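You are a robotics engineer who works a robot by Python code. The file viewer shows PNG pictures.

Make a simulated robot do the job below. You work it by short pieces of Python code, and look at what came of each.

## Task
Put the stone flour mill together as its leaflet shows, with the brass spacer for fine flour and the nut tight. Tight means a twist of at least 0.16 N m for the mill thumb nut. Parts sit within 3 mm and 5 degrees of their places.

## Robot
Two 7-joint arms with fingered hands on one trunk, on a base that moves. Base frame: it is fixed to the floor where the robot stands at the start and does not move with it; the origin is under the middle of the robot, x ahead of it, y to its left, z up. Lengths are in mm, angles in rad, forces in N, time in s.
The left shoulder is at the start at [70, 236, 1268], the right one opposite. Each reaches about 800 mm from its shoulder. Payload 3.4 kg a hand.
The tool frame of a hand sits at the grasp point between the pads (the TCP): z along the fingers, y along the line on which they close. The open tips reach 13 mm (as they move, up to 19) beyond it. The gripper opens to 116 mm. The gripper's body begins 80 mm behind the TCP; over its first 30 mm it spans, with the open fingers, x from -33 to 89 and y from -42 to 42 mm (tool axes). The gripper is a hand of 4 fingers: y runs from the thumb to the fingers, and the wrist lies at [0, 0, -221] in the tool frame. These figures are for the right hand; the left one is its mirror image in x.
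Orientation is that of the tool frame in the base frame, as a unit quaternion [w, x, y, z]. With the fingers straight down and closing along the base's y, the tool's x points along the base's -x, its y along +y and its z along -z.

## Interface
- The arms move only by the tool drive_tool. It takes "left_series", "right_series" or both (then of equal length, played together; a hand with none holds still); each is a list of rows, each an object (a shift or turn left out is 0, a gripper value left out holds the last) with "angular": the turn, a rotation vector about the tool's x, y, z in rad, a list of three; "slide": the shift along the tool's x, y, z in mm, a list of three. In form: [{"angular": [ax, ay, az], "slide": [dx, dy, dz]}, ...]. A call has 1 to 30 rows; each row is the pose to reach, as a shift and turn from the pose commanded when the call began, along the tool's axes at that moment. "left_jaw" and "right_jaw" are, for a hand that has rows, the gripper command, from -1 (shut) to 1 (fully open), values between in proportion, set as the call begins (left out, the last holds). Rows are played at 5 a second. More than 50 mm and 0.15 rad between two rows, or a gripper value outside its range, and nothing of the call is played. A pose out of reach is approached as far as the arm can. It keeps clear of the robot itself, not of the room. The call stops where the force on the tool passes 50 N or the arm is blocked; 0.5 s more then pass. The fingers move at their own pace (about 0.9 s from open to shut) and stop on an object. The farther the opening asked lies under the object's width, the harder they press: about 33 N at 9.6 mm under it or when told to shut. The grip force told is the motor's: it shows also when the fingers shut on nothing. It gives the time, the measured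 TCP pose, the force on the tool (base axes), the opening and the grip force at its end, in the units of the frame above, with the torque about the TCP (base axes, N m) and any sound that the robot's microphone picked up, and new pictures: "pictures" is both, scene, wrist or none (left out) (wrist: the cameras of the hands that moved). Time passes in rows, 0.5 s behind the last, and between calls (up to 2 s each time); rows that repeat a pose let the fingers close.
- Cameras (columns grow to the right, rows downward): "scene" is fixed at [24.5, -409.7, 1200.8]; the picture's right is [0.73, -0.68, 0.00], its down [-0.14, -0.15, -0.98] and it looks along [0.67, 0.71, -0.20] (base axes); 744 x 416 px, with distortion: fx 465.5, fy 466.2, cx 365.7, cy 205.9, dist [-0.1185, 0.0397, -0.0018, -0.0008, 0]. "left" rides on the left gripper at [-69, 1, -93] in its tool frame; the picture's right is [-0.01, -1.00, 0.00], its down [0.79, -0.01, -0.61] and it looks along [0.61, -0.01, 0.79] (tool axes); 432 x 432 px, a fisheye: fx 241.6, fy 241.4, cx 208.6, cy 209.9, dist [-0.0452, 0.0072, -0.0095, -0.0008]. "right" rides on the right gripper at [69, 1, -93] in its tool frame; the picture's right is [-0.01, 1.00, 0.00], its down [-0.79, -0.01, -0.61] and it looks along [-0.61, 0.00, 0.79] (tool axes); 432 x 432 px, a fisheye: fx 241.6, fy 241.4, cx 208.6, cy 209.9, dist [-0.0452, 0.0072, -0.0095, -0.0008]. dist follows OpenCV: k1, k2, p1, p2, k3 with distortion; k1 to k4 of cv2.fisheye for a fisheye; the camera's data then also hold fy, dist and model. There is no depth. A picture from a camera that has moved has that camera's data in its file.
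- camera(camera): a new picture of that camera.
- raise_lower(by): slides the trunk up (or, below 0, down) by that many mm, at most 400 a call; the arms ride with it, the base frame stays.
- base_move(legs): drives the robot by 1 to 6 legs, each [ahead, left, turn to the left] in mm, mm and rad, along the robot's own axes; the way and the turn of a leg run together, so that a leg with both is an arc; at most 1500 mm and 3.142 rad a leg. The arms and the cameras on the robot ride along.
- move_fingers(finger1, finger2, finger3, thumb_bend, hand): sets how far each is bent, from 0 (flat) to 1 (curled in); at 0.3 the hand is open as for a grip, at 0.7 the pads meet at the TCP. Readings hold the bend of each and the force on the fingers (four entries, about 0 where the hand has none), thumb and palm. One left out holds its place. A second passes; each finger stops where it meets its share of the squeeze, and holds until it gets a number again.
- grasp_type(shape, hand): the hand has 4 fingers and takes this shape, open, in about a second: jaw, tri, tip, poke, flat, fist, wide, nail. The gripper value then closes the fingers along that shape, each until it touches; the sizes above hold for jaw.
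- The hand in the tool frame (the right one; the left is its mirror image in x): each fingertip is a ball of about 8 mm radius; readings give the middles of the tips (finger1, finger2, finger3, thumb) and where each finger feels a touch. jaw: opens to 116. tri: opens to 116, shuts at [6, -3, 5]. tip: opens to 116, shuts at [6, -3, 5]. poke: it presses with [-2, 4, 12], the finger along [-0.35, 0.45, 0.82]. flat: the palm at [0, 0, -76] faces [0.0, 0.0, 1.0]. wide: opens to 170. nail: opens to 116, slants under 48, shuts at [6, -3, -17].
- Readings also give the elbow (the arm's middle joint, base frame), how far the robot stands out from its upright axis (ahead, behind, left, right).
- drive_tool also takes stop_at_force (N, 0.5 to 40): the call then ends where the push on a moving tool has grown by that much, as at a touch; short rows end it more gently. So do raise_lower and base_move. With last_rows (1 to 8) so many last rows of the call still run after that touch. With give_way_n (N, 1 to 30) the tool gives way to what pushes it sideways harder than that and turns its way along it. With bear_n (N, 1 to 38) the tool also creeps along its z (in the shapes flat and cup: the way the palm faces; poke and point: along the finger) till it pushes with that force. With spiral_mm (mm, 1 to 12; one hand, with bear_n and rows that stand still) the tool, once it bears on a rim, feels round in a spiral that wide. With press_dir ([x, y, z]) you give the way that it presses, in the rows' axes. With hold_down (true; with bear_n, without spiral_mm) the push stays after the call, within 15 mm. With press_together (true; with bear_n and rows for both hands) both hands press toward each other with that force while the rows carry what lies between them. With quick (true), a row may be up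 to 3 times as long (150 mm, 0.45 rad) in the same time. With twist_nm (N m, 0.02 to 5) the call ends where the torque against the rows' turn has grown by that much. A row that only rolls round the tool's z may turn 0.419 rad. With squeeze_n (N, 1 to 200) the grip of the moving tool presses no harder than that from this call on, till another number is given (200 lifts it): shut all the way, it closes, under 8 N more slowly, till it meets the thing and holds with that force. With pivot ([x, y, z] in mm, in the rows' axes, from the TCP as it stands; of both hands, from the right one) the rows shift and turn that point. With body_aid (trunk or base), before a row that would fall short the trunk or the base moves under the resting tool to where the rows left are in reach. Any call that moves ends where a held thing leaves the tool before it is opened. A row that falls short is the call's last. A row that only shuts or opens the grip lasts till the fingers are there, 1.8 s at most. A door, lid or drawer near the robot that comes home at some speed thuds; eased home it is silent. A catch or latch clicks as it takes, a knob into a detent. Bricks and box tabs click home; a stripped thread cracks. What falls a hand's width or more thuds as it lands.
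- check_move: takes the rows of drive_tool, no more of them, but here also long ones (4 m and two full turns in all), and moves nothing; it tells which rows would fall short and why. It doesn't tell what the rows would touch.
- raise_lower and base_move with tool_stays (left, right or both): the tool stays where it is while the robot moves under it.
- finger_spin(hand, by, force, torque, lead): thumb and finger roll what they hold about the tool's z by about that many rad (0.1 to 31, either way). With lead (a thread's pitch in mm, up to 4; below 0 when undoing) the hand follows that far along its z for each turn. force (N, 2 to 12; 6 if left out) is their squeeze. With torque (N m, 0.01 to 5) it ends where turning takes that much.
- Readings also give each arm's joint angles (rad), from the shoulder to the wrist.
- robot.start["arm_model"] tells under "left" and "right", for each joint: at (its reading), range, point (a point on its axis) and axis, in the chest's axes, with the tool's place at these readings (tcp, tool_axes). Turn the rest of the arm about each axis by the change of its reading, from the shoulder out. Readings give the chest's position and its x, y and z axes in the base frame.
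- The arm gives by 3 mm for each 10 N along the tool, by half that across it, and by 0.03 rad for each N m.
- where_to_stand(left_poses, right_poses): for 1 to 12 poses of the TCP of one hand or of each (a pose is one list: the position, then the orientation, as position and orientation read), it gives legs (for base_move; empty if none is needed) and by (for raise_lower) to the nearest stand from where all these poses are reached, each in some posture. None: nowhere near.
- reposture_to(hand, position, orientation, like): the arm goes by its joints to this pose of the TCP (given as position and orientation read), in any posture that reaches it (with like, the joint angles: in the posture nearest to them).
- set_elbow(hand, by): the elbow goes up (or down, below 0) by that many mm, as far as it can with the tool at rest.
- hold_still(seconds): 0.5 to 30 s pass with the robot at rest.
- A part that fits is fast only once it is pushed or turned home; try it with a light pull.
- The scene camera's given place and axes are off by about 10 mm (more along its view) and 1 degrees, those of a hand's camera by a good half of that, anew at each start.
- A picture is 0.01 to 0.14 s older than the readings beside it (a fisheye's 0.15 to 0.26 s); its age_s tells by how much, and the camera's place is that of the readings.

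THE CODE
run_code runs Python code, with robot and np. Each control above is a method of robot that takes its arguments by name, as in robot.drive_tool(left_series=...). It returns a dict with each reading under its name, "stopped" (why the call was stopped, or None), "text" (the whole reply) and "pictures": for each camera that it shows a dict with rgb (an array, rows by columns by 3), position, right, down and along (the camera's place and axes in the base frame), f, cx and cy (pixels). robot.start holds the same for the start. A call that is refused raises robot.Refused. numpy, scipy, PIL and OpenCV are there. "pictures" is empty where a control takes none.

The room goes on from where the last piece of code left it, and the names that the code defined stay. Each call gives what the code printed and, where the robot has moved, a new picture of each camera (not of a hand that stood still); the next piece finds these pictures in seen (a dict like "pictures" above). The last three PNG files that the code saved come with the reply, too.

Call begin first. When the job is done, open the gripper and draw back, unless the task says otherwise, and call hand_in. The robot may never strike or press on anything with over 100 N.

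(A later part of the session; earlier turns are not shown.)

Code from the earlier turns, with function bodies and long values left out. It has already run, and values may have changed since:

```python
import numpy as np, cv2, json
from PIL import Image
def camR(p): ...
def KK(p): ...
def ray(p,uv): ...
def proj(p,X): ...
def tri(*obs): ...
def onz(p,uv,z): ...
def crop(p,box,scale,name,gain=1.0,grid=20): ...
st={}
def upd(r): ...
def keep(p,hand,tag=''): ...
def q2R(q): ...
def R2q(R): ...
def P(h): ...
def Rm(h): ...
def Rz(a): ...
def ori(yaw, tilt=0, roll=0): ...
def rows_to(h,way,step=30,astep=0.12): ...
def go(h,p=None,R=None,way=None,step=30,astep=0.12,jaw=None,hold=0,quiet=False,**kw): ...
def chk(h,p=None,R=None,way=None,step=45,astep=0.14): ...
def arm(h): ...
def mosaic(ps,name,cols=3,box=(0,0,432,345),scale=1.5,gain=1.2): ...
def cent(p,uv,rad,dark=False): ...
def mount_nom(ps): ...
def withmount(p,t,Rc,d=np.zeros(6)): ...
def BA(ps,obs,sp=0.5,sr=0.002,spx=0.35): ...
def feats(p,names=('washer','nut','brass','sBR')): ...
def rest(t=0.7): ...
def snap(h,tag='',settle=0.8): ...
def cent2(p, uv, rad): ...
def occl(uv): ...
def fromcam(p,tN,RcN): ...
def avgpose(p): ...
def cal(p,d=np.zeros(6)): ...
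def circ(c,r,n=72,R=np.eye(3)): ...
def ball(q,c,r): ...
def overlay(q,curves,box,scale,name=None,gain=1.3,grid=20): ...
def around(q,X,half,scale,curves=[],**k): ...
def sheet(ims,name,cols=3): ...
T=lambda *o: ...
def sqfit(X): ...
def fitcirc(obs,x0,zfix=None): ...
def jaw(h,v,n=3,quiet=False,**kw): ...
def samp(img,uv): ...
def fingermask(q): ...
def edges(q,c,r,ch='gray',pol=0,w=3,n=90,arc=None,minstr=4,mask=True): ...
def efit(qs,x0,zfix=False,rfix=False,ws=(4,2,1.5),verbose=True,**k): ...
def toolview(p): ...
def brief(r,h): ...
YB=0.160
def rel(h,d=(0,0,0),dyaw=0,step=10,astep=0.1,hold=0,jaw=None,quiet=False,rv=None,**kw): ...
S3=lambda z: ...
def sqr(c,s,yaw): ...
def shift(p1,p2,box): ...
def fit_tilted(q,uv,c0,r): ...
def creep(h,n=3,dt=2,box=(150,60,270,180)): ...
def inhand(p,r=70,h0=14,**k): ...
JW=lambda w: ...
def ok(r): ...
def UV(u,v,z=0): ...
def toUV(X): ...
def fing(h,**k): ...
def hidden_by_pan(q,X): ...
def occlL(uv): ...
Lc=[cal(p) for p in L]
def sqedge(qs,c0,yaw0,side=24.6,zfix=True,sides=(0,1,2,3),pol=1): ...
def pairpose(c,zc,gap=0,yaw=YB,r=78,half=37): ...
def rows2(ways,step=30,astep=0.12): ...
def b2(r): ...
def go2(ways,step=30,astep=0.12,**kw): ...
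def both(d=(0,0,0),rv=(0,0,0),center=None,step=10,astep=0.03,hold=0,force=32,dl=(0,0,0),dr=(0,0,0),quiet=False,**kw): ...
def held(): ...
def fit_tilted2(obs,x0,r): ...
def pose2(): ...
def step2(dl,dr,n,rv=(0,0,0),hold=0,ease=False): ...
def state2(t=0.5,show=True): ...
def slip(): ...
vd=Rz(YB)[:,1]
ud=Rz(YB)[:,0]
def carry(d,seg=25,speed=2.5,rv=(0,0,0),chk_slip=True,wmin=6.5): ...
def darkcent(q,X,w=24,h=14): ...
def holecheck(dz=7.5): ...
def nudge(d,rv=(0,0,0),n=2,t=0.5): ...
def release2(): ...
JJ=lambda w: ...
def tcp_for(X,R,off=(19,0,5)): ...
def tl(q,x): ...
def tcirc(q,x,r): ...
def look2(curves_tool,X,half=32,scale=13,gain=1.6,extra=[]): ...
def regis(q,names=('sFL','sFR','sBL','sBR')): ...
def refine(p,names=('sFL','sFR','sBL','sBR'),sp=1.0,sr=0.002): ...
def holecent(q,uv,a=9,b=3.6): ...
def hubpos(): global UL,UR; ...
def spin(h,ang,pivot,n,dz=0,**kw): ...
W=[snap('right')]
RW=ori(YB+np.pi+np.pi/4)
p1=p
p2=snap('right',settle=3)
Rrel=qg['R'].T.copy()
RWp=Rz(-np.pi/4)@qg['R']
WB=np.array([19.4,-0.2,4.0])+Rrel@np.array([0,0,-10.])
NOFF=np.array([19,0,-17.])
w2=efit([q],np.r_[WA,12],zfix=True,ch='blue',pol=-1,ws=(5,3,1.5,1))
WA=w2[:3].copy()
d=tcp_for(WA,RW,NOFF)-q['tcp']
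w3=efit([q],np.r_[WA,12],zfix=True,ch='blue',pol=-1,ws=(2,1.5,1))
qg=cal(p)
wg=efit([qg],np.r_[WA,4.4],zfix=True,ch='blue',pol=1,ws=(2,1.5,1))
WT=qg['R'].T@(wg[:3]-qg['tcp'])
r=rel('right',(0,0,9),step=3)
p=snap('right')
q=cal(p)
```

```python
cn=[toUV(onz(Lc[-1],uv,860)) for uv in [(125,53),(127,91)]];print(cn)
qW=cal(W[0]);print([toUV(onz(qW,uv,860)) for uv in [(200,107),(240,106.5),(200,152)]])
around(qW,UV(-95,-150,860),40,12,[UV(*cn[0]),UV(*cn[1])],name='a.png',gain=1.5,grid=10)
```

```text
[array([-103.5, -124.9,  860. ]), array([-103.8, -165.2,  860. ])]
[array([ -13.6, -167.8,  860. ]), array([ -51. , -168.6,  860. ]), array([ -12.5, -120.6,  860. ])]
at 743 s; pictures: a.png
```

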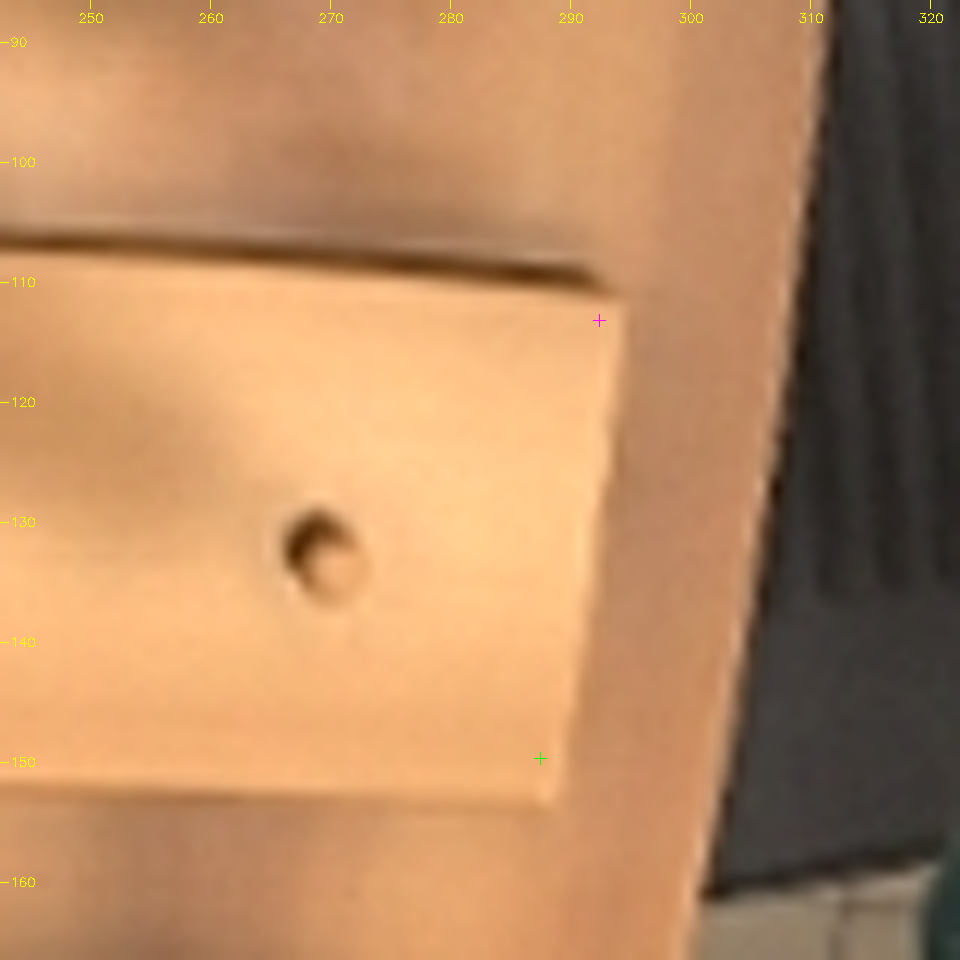

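```python
CN=toUV(onz(qW,(294.5,111.3),860));print(CN)
p0=snap('right',settle=0.5);q=cal(p0);w0=tl(q,WT);print(toUV(w0),shift(p,p0,(186,160,226,212)))
tgt=UV(CN[0]+7,CN[1]+7,w0[2]+2)
ok(rel('right',(0,0,2),step=1))
ok(rel('right',-12*vd-4*ud,step=2))
ok(rel('right',(tgt-w0+12*vd+4*ud)*[1,1,0],step=2.6))
p=snap('right');q=refine(p);print(shift(p0,p,(186,160,226,212)),st.get('right_touch'),toUV(tl(q,WT)))
brd=np.array([UV(CN[0]+40,CN[1],860),UV(*CN),UV(CN[0],CN[1]+40,860)])
around(q,tl(q,WT),70,7,[circ(tl(q,WT),12),brd,circ(np.r_[tl(q,WT)[:2],860],12)],name='a.png',gain=1.5,grid=10)
```

```text
[-105.7 -167.4  860. ]
[ -22.2 -144.1  878. ] [0.04 0.05]
right t 743.8 p [584.1, 120.7, 861.2] yaw -2.199 z [-0.012 -0.015 -1.   ] F [0.0, 0.0, 0.2] T [0.03, -0.01, -0.02] w 12.7 g 4.8
right t 745.5 p [582.6, 109.1, 860.8] yaw -2.195 z [-0.012 -0.013 -1.   ] F [-0.2, -0.7, 0.5] T [0.01, -0.01, 0.02] w 12.7 g 5.1
right t 751.4 p [511.5, 93.9, 860.9] yaw -2.197 z [-0.013 -0.014 -1.   ] F [-0.2, -0.7, -0.3] T [-0.04, -0.03, 0.04] w 12.7 g 5.3
[-0.19 -0.34] [[17.9, 11.5, -16.5], None, None, [18.7, -12.3, -15.8]] [ -98.2 -159.6  880.8]
at 752 s; pictures: scene, right, a.png
```

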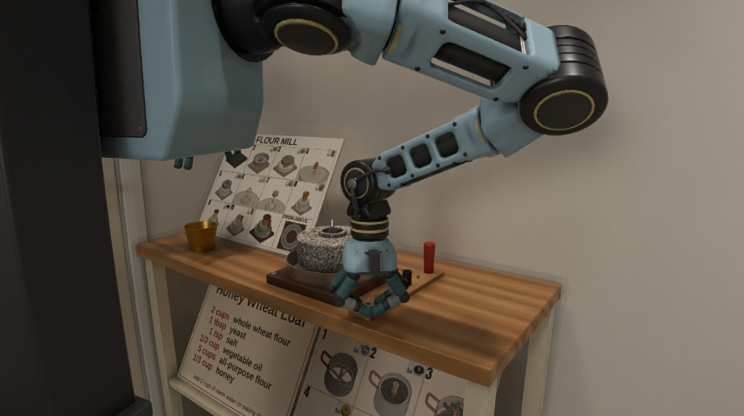

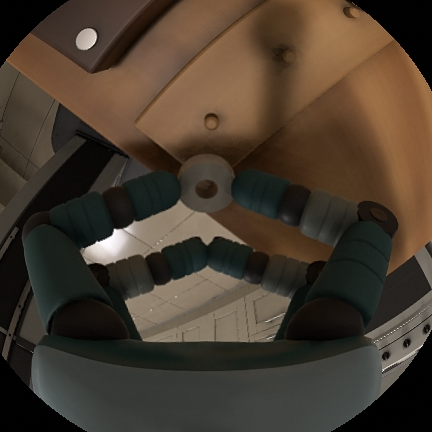

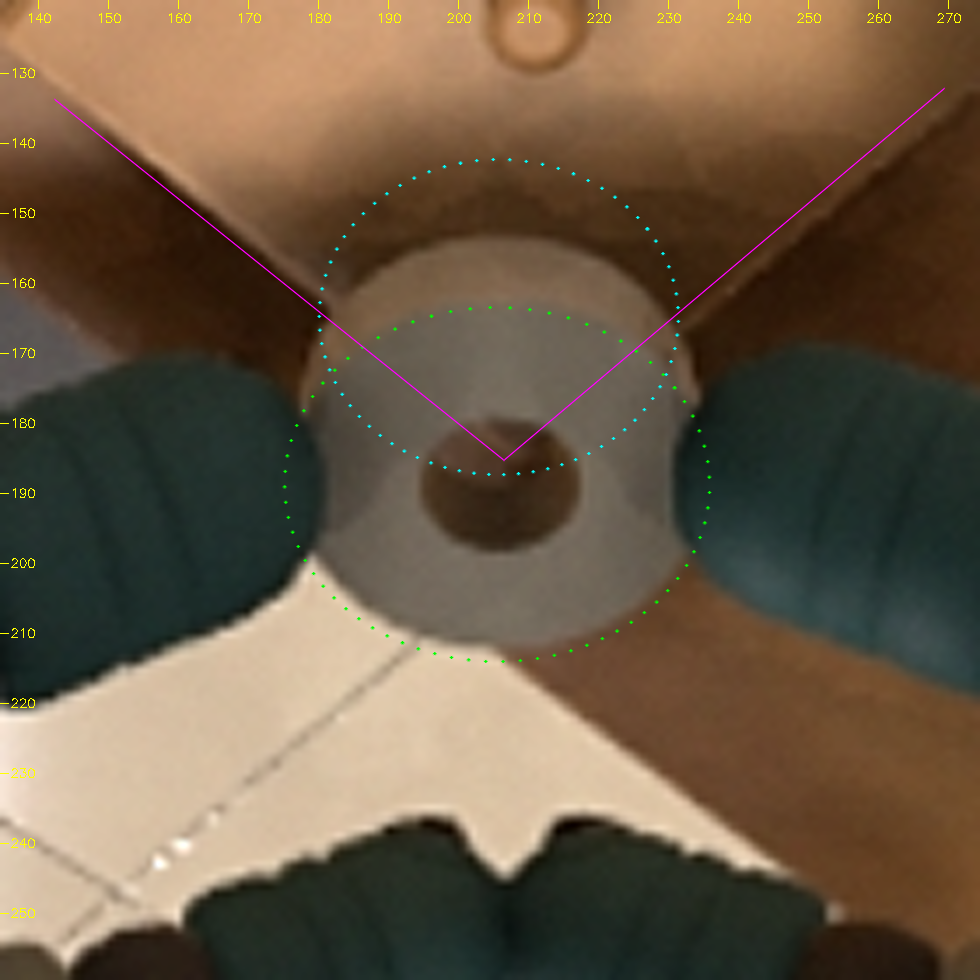

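```python
import inspect
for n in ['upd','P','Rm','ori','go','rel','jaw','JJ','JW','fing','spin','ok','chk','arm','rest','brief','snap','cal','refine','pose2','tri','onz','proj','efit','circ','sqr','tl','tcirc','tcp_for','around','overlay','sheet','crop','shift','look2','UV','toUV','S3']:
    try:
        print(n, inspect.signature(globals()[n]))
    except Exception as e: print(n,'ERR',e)
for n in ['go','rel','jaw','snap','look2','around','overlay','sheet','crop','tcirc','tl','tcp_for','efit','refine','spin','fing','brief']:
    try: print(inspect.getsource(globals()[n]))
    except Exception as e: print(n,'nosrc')
print(P('right'),P('left'))
print(st.keys() if hasattr(st,'keys') else st)
```

```text
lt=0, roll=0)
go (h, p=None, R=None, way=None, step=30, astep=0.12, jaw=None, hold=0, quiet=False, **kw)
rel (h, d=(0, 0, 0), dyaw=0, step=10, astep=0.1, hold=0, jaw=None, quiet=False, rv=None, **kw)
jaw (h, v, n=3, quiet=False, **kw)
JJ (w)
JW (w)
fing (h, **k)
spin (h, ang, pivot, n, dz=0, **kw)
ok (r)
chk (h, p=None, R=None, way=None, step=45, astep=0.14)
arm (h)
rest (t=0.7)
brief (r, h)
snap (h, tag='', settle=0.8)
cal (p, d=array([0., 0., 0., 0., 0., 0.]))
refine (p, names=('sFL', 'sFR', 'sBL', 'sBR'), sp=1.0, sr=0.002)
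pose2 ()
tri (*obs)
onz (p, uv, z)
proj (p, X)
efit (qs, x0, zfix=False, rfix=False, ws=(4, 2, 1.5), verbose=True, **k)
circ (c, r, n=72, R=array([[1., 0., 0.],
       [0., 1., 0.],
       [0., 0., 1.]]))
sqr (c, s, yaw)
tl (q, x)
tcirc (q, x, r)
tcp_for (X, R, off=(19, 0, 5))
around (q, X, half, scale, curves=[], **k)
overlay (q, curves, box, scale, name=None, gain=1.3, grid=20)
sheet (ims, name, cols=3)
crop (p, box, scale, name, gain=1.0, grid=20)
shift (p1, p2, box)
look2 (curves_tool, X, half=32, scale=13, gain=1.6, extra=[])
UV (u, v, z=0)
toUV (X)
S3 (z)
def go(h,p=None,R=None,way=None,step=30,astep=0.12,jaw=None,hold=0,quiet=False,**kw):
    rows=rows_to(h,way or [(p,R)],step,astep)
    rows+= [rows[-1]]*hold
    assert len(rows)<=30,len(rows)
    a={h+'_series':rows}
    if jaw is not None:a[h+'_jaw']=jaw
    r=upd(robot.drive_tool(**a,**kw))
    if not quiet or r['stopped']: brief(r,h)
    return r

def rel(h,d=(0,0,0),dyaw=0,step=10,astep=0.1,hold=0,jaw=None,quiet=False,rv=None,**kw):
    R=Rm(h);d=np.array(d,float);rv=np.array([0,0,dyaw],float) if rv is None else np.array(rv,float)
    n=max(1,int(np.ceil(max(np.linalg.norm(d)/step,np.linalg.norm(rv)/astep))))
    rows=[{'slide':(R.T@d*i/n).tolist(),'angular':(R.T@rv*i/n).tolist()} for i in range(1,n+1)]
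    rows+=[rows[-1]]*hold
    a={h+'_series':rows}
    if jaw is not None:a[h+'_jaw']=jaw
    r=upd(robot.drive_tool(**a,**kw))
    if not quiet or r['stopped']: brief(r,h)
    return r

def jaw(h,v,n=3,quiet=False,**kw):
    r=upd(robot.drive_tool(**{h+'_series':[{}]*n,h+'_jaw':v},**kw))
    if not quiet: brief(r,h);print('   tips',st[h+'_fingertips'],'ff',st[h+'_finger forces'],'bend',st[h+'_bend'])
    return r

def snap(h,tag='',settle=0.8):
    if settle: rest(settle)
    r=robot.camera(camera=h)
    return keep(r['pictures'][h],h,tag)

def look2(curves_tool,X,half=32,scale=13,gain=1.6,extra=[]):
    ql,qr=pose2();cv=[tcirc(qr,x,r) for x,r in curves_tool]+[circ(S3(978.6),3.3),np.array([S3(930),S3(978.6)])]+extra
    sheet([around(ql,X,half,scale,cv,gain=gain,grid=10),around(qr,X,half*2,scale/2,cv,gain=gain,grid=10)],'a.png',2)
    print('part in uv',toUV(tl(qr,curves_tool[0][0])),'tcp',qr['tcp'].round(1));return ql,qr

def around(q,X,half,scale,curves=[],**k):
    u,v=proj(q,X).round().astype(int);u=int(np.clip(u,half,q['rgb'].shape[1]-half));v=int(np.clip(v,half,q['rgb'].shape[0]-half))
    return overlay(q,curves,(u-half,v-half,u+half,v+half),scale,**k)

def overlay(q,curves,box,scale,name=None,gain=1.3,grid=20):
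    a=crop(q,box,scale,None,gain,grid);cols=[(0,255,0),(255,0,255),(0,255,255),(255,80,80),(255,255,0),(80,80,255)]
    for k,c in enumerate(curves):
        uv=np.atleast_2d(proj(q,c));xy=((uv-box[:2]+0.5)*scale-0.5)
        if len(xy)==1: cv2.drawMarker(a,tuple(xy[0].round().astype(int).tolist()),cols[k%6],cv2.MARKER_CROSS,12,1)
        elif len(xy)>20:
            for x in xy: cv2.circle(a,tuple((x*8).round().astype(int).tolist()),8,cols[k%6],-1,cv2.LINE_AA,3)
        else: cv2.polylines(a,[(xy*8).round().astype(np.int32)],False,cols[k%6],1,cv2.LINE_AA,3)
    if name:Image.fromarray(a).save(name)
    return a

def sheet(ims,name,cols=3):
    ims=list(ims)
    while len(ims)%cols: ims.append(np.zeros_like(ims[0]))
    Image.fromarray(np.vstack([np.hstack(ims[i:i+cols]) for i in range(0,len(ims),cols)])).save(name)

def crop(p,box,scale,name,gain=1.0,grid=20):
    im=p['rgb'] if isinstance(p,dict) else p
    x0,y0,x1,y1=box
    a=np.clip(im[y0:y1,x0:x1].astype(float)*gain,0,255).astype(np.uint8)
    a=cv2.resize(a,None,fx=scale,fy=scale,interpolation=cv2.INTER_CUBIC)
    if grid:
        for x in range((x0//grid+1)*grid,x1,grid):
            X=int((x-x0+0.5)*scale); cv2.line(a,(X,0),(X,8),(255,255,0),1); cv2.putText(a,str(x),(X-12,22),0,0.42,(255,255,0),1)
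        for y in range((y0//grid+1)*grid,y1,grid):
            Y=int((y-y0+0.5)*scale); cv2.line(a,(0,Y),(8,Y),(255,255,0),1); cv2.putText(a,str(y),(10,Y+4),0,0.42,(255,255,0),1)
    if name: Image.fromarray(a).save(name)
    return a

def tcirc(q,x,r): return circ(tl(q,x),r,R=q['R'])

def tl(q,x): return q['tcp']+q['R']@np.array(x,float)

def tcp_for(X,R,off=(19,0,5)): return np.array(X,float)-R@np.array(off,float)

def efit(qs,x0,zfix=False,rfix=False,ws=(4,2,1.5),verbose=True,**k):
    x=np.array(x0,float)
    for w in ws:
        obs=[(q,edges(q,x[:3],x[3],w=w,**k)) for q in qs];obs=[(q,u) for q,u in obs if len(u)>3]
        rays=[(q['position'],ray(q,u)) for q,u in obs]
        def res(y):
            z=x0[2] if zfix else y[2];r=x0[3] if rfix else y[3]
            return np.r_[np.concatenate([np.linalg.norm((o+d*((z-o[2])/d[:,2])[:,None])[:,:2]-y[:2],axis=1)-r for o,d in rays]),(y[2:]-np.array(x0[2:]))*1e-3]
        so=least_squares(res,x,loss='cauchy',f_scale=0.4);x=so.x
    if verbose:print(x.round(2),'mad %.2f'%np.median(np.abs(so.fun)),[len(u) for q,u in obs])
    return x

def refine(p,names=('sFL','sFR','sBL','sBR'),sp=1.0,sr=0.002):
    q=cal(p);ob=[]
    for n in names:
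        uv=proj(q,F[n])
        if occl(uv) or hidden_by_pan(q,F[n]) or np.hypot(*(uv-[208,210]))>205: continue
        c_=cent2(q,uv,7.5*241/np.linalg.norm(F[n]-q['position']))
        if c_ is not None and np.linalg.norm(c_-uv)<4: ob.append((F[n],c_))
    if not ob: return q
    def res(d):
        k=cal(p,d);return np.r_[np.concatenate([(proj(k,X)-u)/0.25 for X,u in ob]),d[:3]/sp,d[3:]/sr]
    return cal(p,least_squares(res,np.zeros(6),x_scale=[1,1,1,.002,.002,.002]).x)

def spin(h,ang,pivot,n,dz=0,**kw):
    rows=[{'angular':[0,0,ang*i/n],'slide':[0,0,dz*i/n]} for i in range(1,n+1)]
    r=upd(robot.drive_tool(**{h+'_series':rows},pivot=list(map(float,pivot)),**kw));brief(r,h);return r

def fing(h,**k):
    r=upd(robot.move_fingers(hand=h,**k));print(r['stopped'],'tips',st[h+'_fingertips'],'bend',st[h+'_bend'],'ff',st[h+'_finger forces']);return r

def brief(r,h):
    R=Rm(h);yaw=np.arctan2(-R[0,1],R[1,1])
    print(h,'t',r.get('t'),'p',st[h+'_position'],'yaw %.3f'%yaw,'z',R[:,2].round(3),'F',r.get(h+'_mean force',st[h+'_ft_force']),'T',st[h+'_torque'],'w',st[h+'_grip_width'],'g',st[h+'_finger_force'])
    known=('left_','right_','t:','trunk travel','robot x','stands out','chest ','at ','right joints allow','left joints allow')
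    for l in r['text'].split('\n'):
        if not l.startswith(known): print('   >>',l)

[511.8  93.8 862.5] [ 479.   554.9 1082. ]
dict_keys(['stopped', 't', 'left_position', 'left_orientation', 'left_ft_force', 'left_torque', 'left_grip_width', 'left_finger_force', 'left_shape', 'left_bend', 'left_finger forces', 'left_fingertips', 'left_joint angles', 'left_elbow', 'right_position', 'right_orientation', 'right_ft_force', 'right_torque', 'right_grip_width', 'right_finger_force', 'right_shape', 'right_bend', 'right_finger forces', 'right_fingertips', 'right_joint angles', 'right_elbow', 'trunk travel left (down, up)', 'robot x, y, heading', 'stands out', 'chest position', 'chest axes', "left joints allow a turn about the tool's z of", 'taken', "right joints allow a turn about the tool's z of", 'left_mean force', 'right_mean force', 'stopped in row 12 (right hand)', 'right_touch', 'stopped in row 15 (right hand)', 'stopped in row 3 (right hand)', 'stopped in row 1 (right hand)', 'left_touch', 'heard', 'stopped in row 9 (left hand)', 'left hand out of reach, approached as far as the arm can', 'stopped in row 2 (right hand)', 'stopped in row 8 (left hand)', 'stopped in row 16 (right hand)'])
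at 752 s; pictures: none, as the robot has not moved
```

```python
p=snap('right',settle=0);q=cal(p)
print({k:st[k] for k in st if k.startswith('right')})
print(q.keys())
cv=[tcirc(q,WT,12),tcirc(q,WT,4.4),tcirc(q,np.array(WT)+[0,0,10.5],12),np.array([UV(-105.7,-130,860),UV(-105.7,-167.4,860),UV(-60,-167.4,860)])]
a=around(q,tl(q,WT),60,7,cv,gain=1.4)
Image.fromarray(a).save('a.png')
Image.fromarray(cv2.resize(p['rgb'],None,fx=2,fy=2)).save('b.png')
s=robot.camera(camera='scene')['pictures']['scene'];Image.fromarray(cv2.resize(s['rgb'],None,fx=2,fy=2)).save('c.png')
print(toUV(tl(q,WT)))
```

```text
{'right_position': [511.8, 93.8, 862.5], 'right_orientation': [0.003, 0.891, 0.455, -0.009], 'right_ft_force': [0.3, 0.0, 0.1], 'right_torque': [-0.03, -0.03, -0.01], 'right_grip_width': 12.7, 'right_finger_force': 5.1, 'right_shape': 'nail', 'right_bend': [0.69, 0.76, 0.76, 0.48], 'right_finger forces': [3.3, 0.0, 0.0, 0.0, 3.5, 0.0], 'right_fingertips': [[18.6, 17.8, -18.2], [-18.3, 6.2, -17.5], [-19.7, -5.9, -17.6], [19.0, -17.7, -18.8]], 'right_joint angles': [1.145, 1.011, -1.925, 2.178, -2.199, 1.166, -0.771], 'right_elbow': [538.3, -176.7, 1222.2], "right joints allow a turn about the tool's z of": [4.014, -2.443], 'right_mean force': [-0.15, 0.19, 0.32], 'right_touch': [[17.9, 11.5, -16.5], None, None, [18.7, -12.3, -15.8]]}
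dict_keys(['position', 'right', 'down', 'along', 'f', 'cx', 'cy', 'fy', 'dist', 'model', 'age_s', 'rgb', 'hand', 'tag', 'tcp', 'R'])
[ -98.2 -159.6  880.8]
at 752 s; pictures: a.png, b.png, c.png
```

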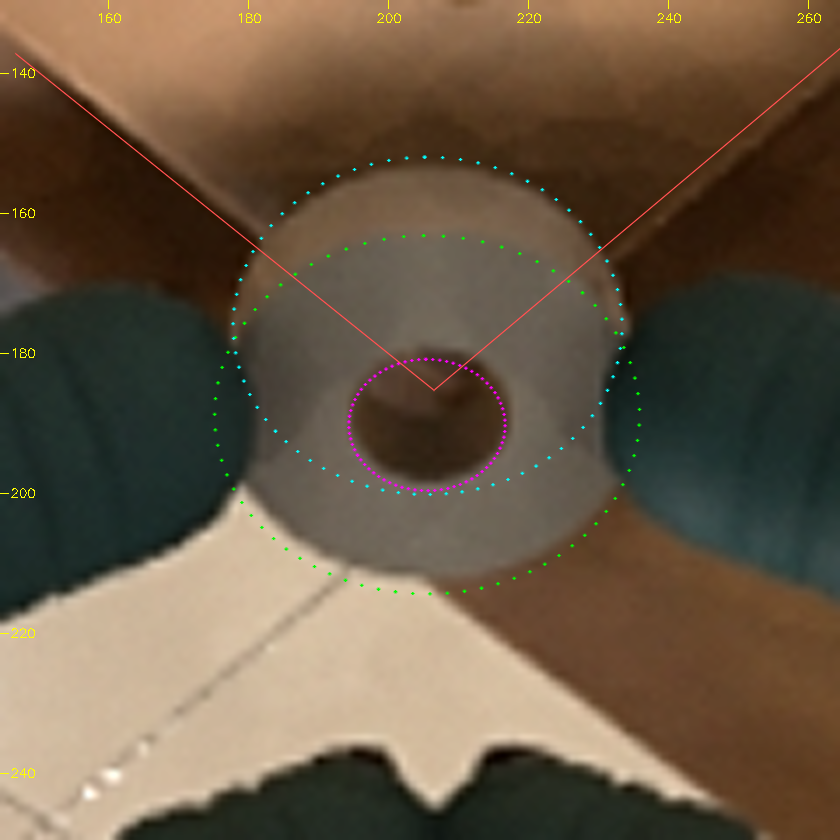

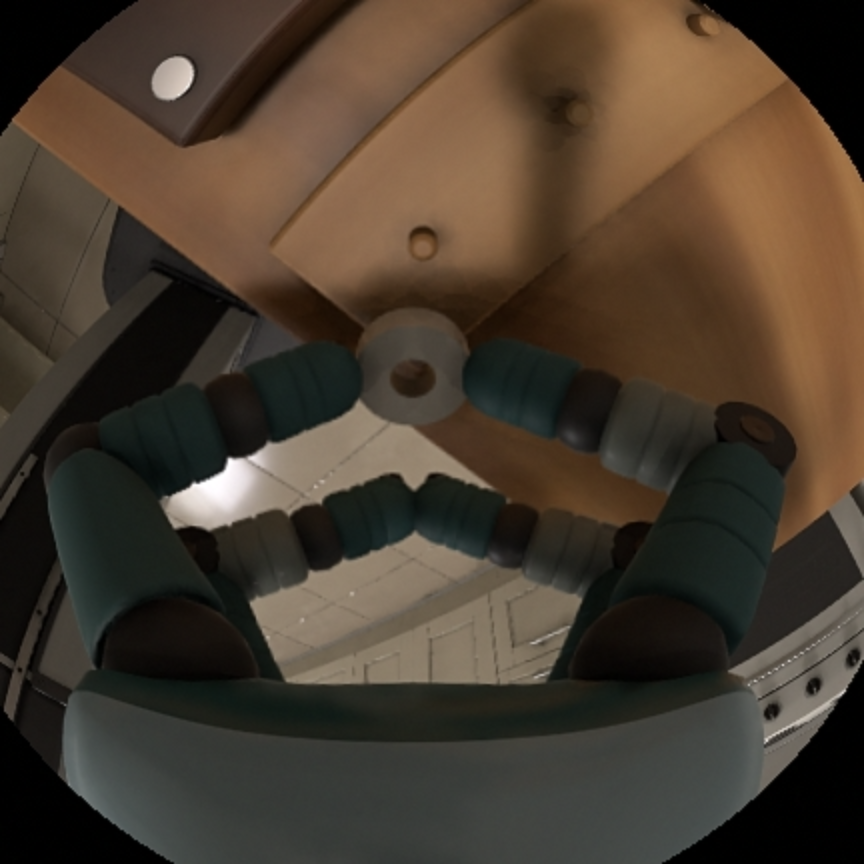

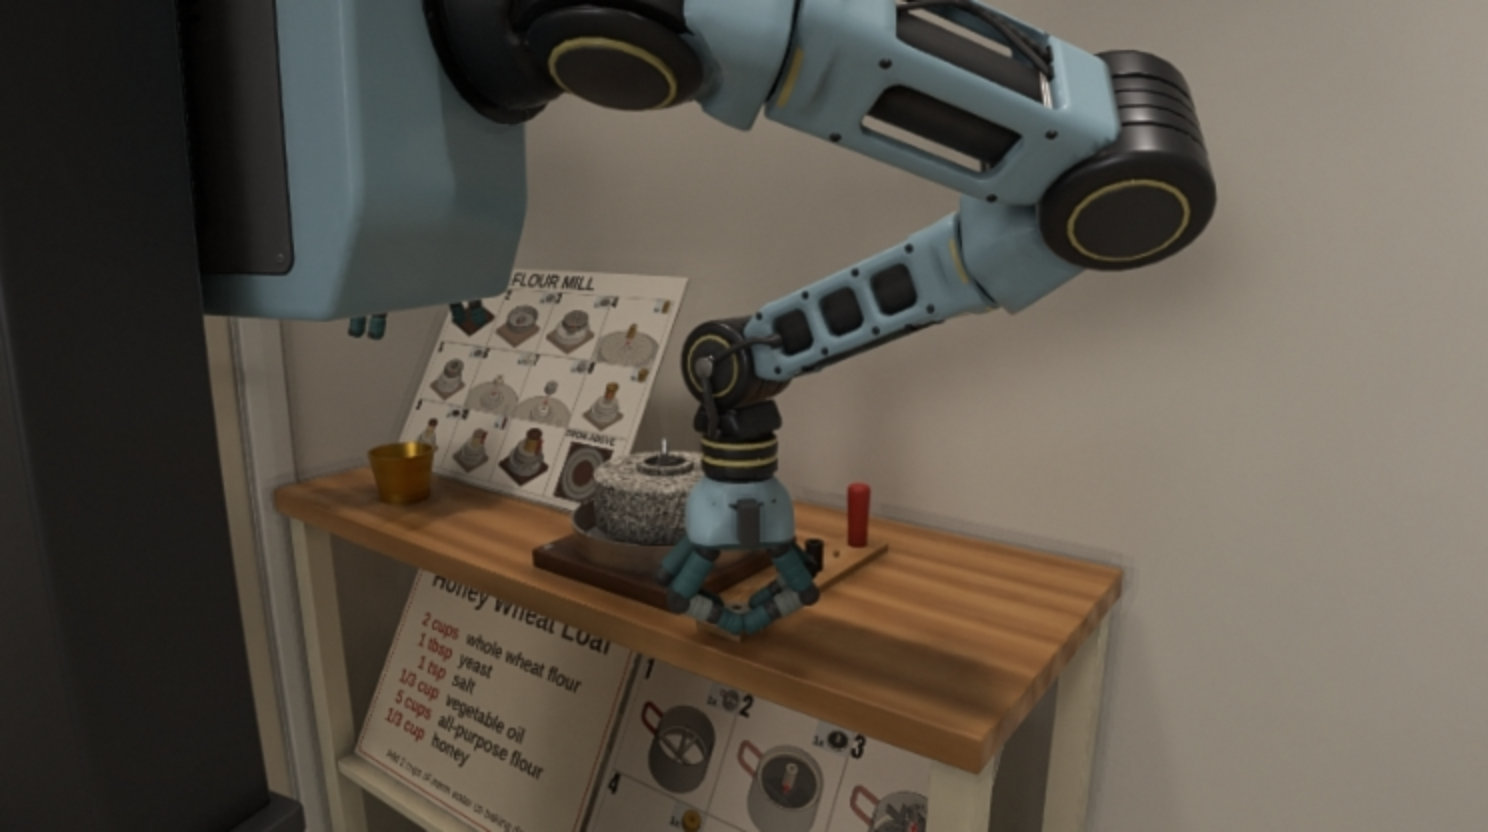

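```python
p0=p
r=rel('right',-0.5*ud-0.5*vd+np.array([0,0,-8.0]),step=1.6,stop_at_force=2.5)
p=snap('right');q=cal(p)
print(st['right_fingertips'],st['right_touch'],st['right_finger forces'],toUV(tl(q,WT)))
cv=[tcirc(q,WT,12),tcirc(q,WT,4.4),tcirc(q,np.array(WT)+[0,0,10.5],12),np.array([UV(-105.7,-130,860),UV(-105.7,-167.4,860),UV(-60,-167.4,860)])]
a=around(q,tl(q,WT),60,7,cv,gain=1.4)
Image.fromarray(a).save('a.png')
```

```text
right t 753.8 p [510.9, 93.1, 855.1] yaw -2.197 z [-0.013 -0.014 -1.   ] F [-0.3, -0.4, 0.3] T [0.02, -0.01, 0.03] w 12.7 g 5.0
[[18.7, 16.4, -17.6], [-18.3, 6.2, -17.5], [-19.7, -5.9, -17.6], [19.0, -17.7, -18.8]] [[17.7, 11.1, -16.4], None, None, [19.2, -11.9, -16.0]] [4.0, 0.0, 0.0, 0.0, 4.0, 0.0] [ -98.7 -160.1  873.4]
at 755 s; pictures: scene, right, a.png
```

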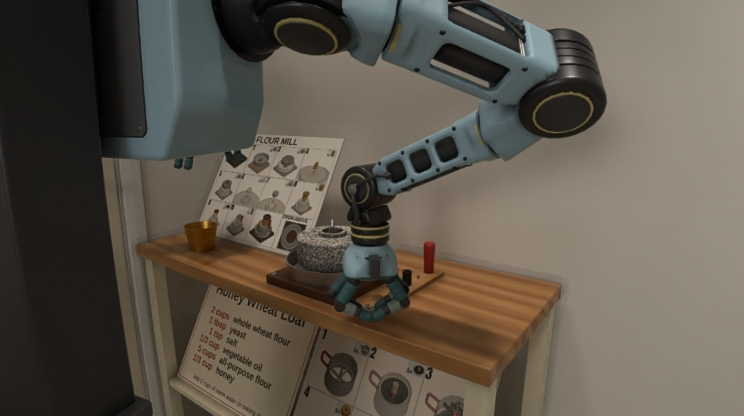

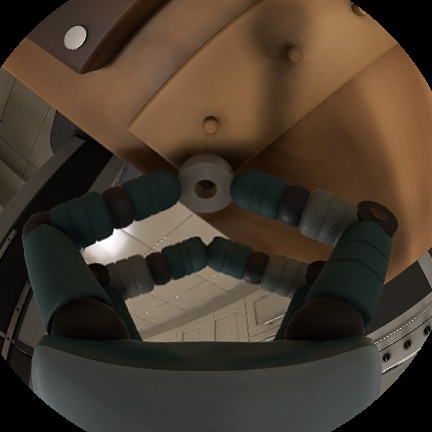

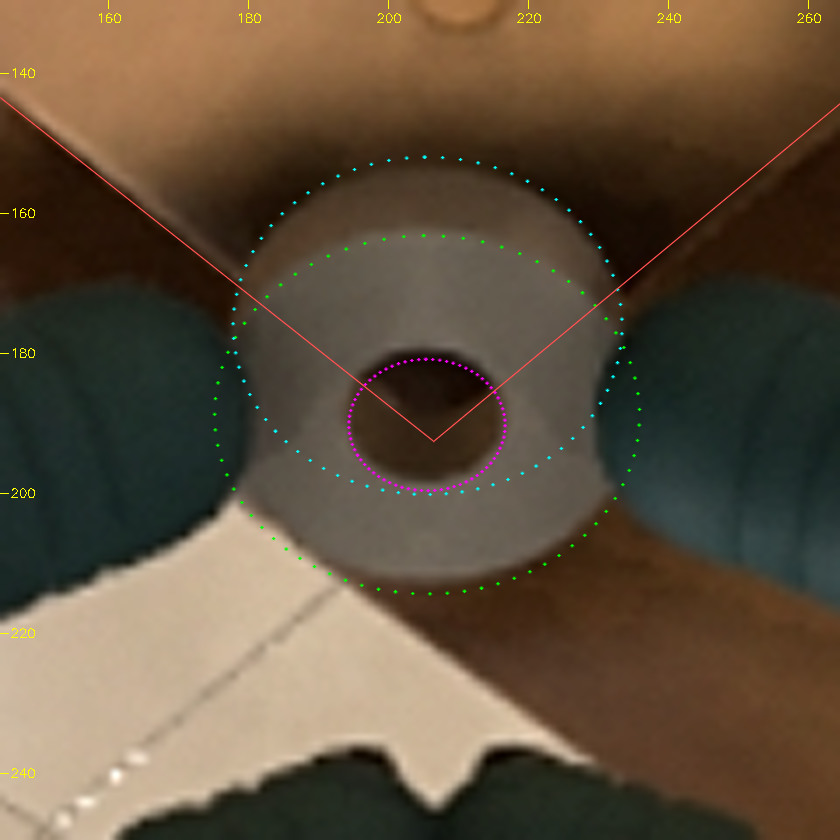

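```python
r=rel('right',np.array([0,0,-3.6]),step=0.6,stop_at_force=2.0,hold=2)
p=snap('right');q=cal(p)
print(st['right_fingertips'],st['right_touch'],st['right_finger forces'],toUV(tl(q,WT)),st['right_mean force'])
cv=[tcirc(q,WT,12),tcirc(q,WT,4.4),tcirc(q,np.array(WT)+[0,0,10.5],12),np.array([UV(-105.7,-130,860),UV(-105.7,-167.4,860),UV(-60,-167.4,860)])]
a=around(q,tl(q,WT),60,7,cv,gain=1.4)
Image.fromarray(a).save('a.png')
```

```text
right t 756.5 p [509.8, 92.5, 851.8] yaw -2.196 z [-0.012 -0.011 -1.   ] F [-0.5, -0.1, 1.2] T [0.0, -0.04, 0.01] w 12.7 g 4.9
   >> stopped in row 7 (right hand): the force on the tool changed by as much as was asked; the commanded pose now lies on the row's line, as far along as the tool got
[[18.7, 16.4, -17.6], [-18.3, 6.2, -17.5], [-19.7, -5.9, -17.6], [19.0, -17.7, -18.8]] [[18.1, 12.2, -16.5], None, None, [19.1, -12.1, -16.3]] [4.7, 0.1, 0.0, 0.1, 5.1, 0.1] [ -99.6 -160.1  870. ] [-0.13, 0.2, 1.67]
at 757 s; pictures: scene, a.png
```

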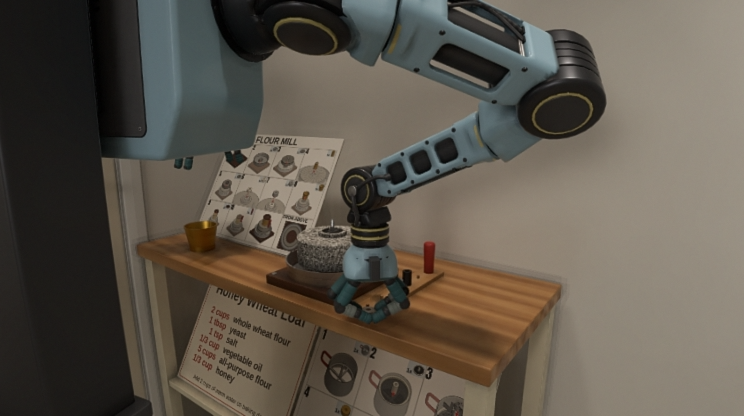

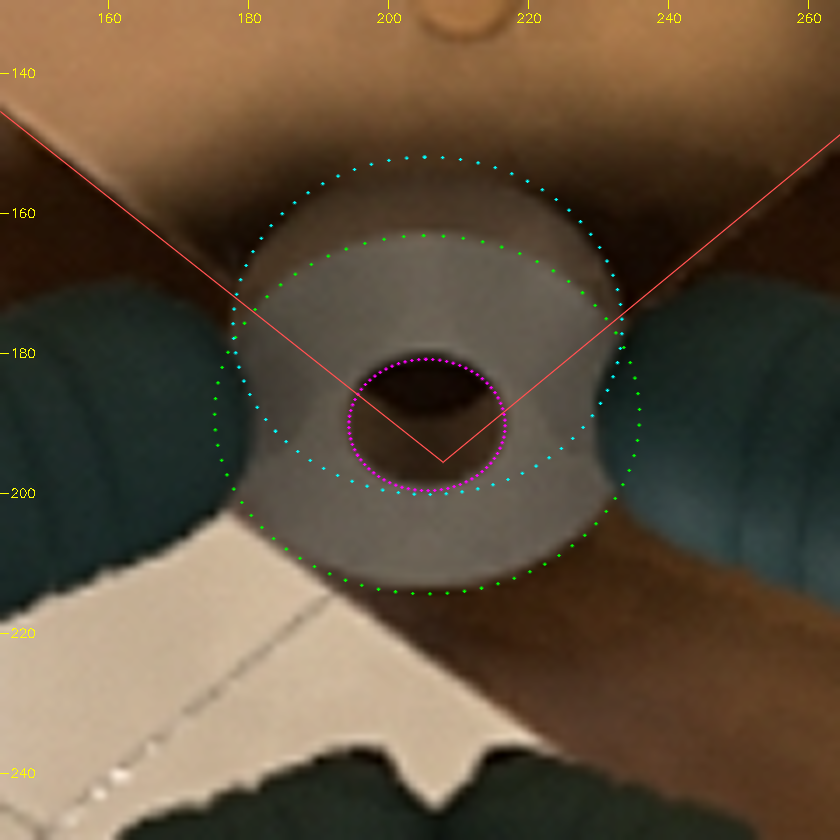

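```python
r=jaw('right',JJ(31),n=4)
p=snap('right');q=cal(p)
print(st['right_fingertips'],st['right_touch'],st['right_finger forces'],toUV(tl(q,WT)),st['right_mean force'])
w=efit([q],list(tl(q,WT)[:2])+[870.5,4.4],zfix=True,ch='gray',ws=(2,1.2,1)) 
print(toUV(w[:3]))
cv=[tcirc(q,WT,12),tcirc(q,WT,4.4),tcirc(q,np.array(WT)+[0,0,10.5],12),np.array([UV(-105.7,-130,860),UV(-105.7,-167.4,860),UV(-60,-167.4,860)])]
a=around(q,tl(q,WT),60,7,cv,gain=1.4)
Image.fromarray(a).save('a.png')
```

```text
right t 758.8 p [509.9, 92.3, 851.3] yaw -2.197 z [-0.013 -0.014 -1.   ] F [0.1, 0.18, 0.44] T [-0.01, 0.01, -0.01] w 31.0 g 0.0
   tips [[18.4, 24.0, -17.9], [-19.0, 23.2, -17.5], [-18.8, -23.6, -17.1], [18.6, -23.2, -16.7]] ff [0.0, 0.0, 0.1, 0.0, 0.0, 0.0] bend [0.63, 0.63, 0.63, 0.48]
[[18.4, 24.0, -17.9], [-19.0, 23.2, -17.5], [-18.8, -23.6, -17.1], [18.6, -23.2, -16.7]] [[18.1, 12.2, -16.5], None, None, [19.1, -12.1, -16.3]] [0.1, 0.0, 0.0, 0.0, 0.1, 0.0] [ -99.6 -160.3  869.5] [-0.06, -0.07, -0.09]
[521.21 107.23 870.5    4.44] mad 0.05 [90]
[ -99.2 -159.8  870.5]
at 760 s; pictures: scene, right, a.png
```

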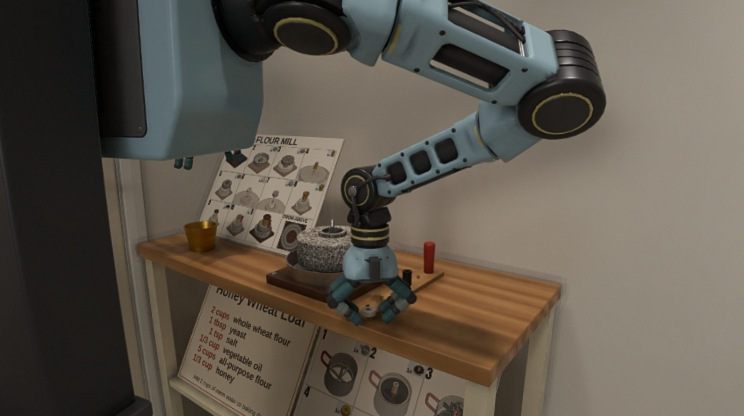

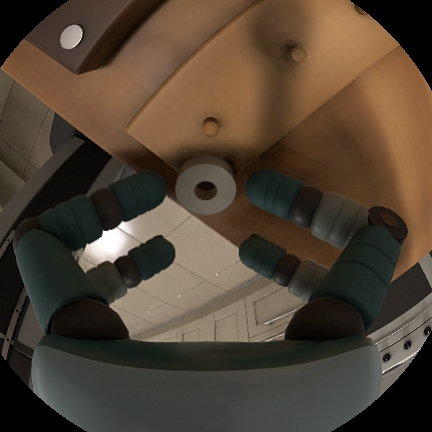

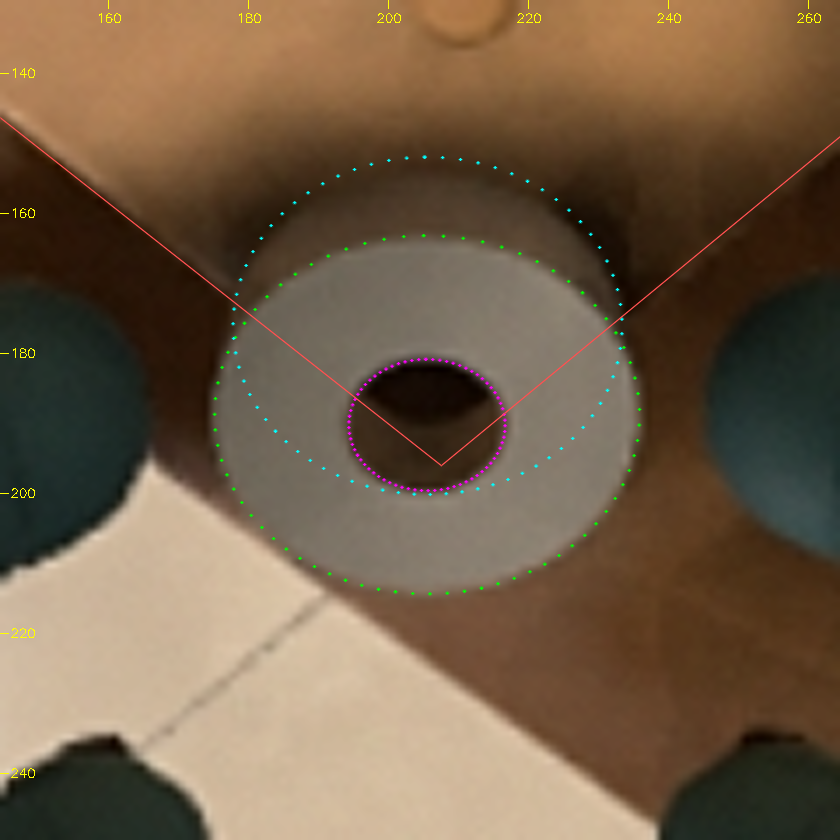

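```python
R=Rm('right')
r=rel('right',-1.1*R[:,0]+np.array([0,0,-3.9]),step=1.0,stop_at_force=2.5)
r=jaw('right',-1,n=10,squeeze_n=7)
p=snap('right');q=cal(p)
print(st['right_fingertips'],st['right_touch'],st['right_finger forces'],st['right_mean force'])
a=around(q,tl(q,WT),60,7,[],gain=1.4)
Image.fromarray(a).save('a.png')
```

```text
right t 761.0 p [510.0, 91.2, 848.2] yaw -2.197 z [-0.013 -0.014 -1.   ] F [0.5, 0.0, -0.5] T [0.0, 0.02, -0.03] w 31.0 g 0.1
right t 763.5 p [509.9, 91.1, 848.2] yaw -2.197 z [-0.013 -0.014 -1.   ] F [0.09, -0.02, -0.08] T [0.03, -0.03, -0.02] w 12.5 g 7.5
   tips [[18.5, 18.1, -17.6], [-19.3, 5.8, -17.9], [-19.2, -5.7, -18.3], [19.8, -16.4, -17.8]] ff [5.9, 0.1, 0.0, 0.1, 5.9, 0.0] bend [0.69, 0.77, 0.76, 0.48]
[[18.5, 18.1, -17.6], [-19.3, 5.8, -17.9], [-19.2, -5.7, -18.3], [19.8, -16.4, -17.8]] [[17.5, 12.2, -17.4], None, None, [19.0, -10.9, -18.2]] [6.0, 0.0, 0.0, 0.0, 5.9, 0.0] [-0.14, 0.17, -0.11]
at 764 s; pictures: scene, right, a.png
```

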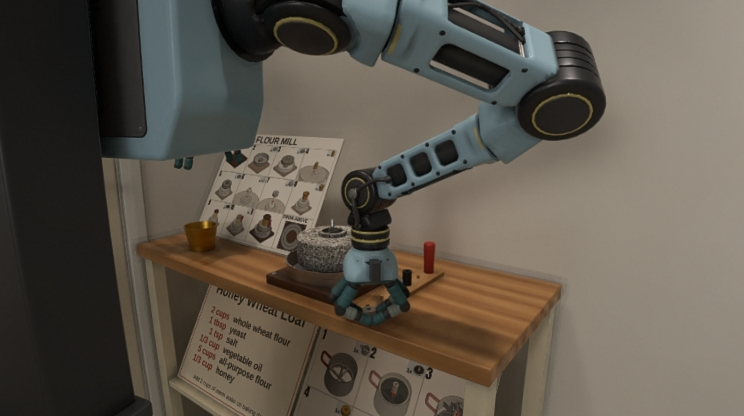

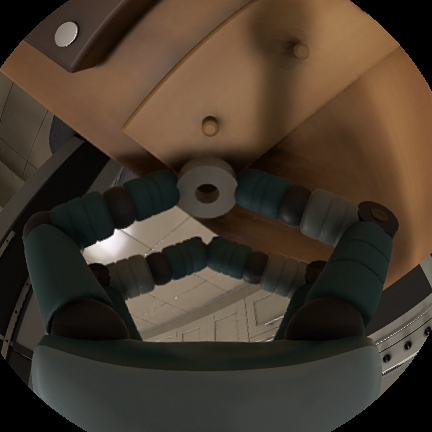

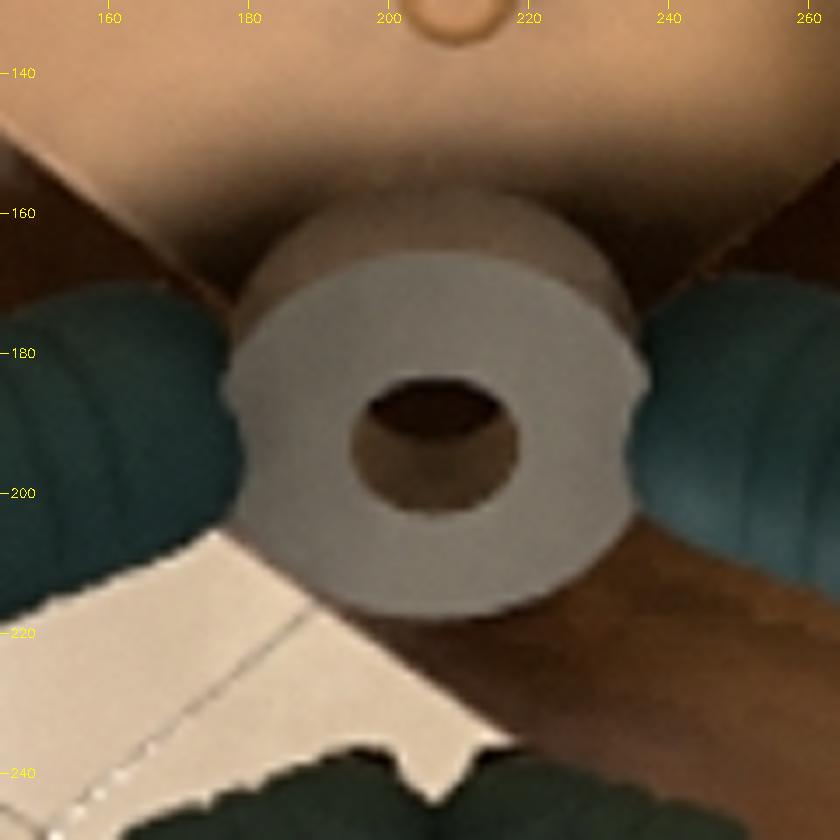

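```python
p1=p
r=rel('right',[0,0,20],step=4)
r=rel('right',[0,0,60]+20*ud,step=10)
p=snap('right');q=cal(p)
print(st['right_fingertips'],st['right_touch'],st['right_finger forces'],st['right_mean force'])
print(shift(p1,p,(190,178,224,208)))
a=around(q,tl(q,WT),60,7,[],gain=1.4)
Image.fromarray(a).save('a.png')
```

```text
right t 765.7 p [509.6, 91.3, 866.9] yaw -2.197 z [-0.012 -0.013 -1.   ] F [-0.2, 0.0, -0.7] T [0.01, -0.01, 0.0] w 12.5 g 7.0
right t 767.7 p [529.8, 95.0, 928.0] yaw -2.199 z [-0.012 -0.015 -1.   ] F [0.5, 0.4, 0.1] T [0.03, 0.0, -0.03] w 12.5 g 6.6
[[19.0, 17.0, -18.5], [-19.3, 5.8, -17.9], [-19.2, -5.7, -18.3], [20.1, -18.0, -17.2]] [[18.2, 12.1, -18.4], None, None, [18.4, -12.8, -18.2]] [6.0, 0.0, 0.0, 0.1, 6.0, 0.0] [0.36, 0.02, 0.03]
[16.31  0.26]
at 769 s; pictures: scene, right, a.png
```

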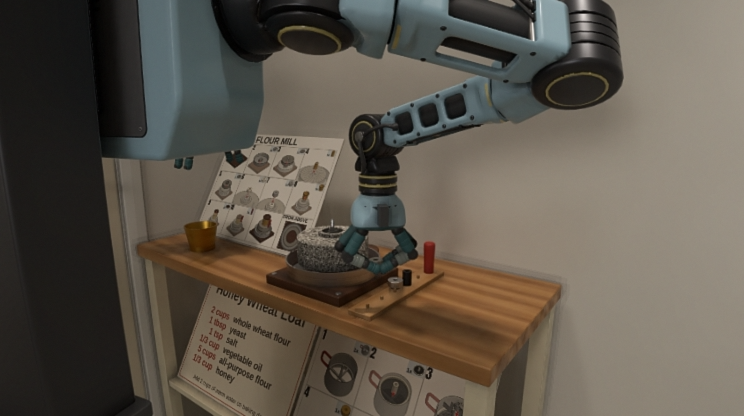

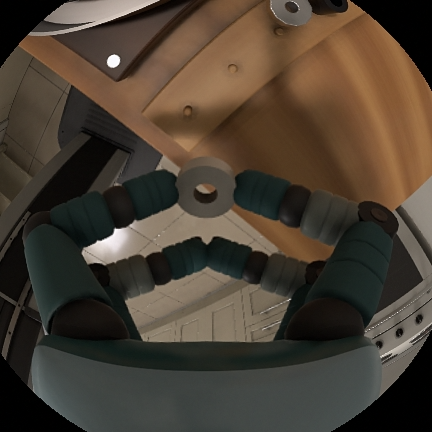

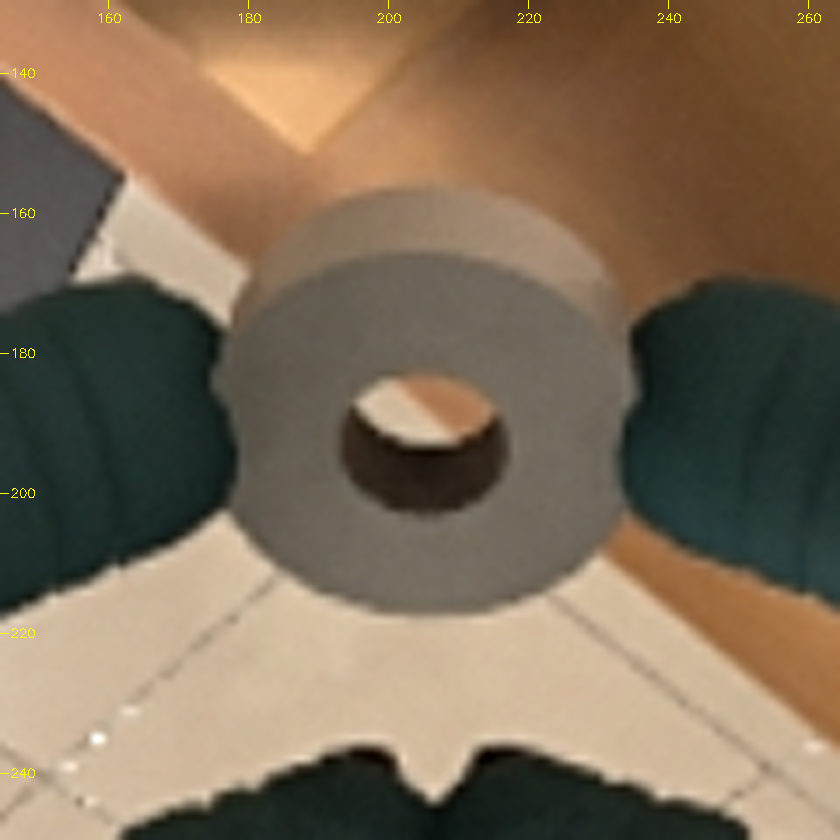

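```python
x0=tl(q,(17.5,0,-20.5))
w=efit([q],list(x0)+[4.55],zfix=True,ch='gray',ws=(2,1.2,1))
w2=efit([q],list(x0)+[12.3],zfix=True,ch='gray',ws=(2,1.2,1))
WT2=q['R'].T@(w[:3]-q['tcp']);print(WT2,q['R'].T@(w2[:3]-q['tcp']))
WB2=WT2+[0,0,8.1]
RW2=ori(YB+np.pi+0.34)
pw=p
r=rel('right',[0,0,70],step=12)
tgt=tcp_for(S3(992),RW2,WB2)
print(chk('right',tgt,RW2))
r=go('right',way=[(np.r_[tgt[:2],1000],RW2),(tgt,RW2)],step=12,astep=0.05)
p=snap('right');q=refine(p);print(q['position']-cal(p)['position'])
cv=[tcirc(q,WT2,12.3),tcirc(q,WT2,4.55),tcirc(q,WB2,4.55),circ(S3(978.6),3.3),np.array([S3(956),S3(978.6)])]
a=around(q,tl(q,WT2),60,7,cv,gain=1.4)
Image.fromarray(a).save('a.png')
```

```text
[539.99 108.74 948.39   4.68] mad 0.06 [90]
[540.09 108.63 948.39  12.33] mad 0.11 [57]
[ 16.95534791  -0.15931194 -20.48897906] [ 16.9237318   -0.01419475 -20.48866184]
right t 770.2 p [528.7, 94.2, 997.7] yaw -2.197 z [-0.012 -0.013 -1.   ] F [0.5, -0.2, -0.3] T [-0.01, -0.01, 0.02] w 12.1 g 6.5
every row is in reach
right fingertips at the last pose, as now bent (base frame): [[604.0, 267.0, 997.0], [565.0, 259.0, 997.0], [560.0, 269.0, 997.0], [588.0, 297.0, 996.0]]
{'stopped': None, 'text': 'every row is in reach\nright fingertips at the last pose, as now bent (base frame): [[604.0, 267.0, 997.0], [565.0, 259.0, 997.0], [560.0, 269.0, 997.0], [588.0, 297.0, 996.0]]', 'every row is in reach': '', 'right fingertips at the last pose, as now bent (base frame)': [[604.0, 267.0, 997.0], [565.0, 259.0, 997.0], [560.0, 269.0, 997.0], [588.0, 297.0, 996.0]], 'pictures': {}}
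right t 774.3 p [579.3, 274.0, 979.2] yaw -2.639 z [ 0.  0. -1.] F [-0.4, 0.6, -0.1] T [-0.01, 0.02, 0.0] w 12.7 g 6.6
[-0.36977665 -1.122486    0.4087978 ]
at 775 s; pictures: scene, right, a.png
```

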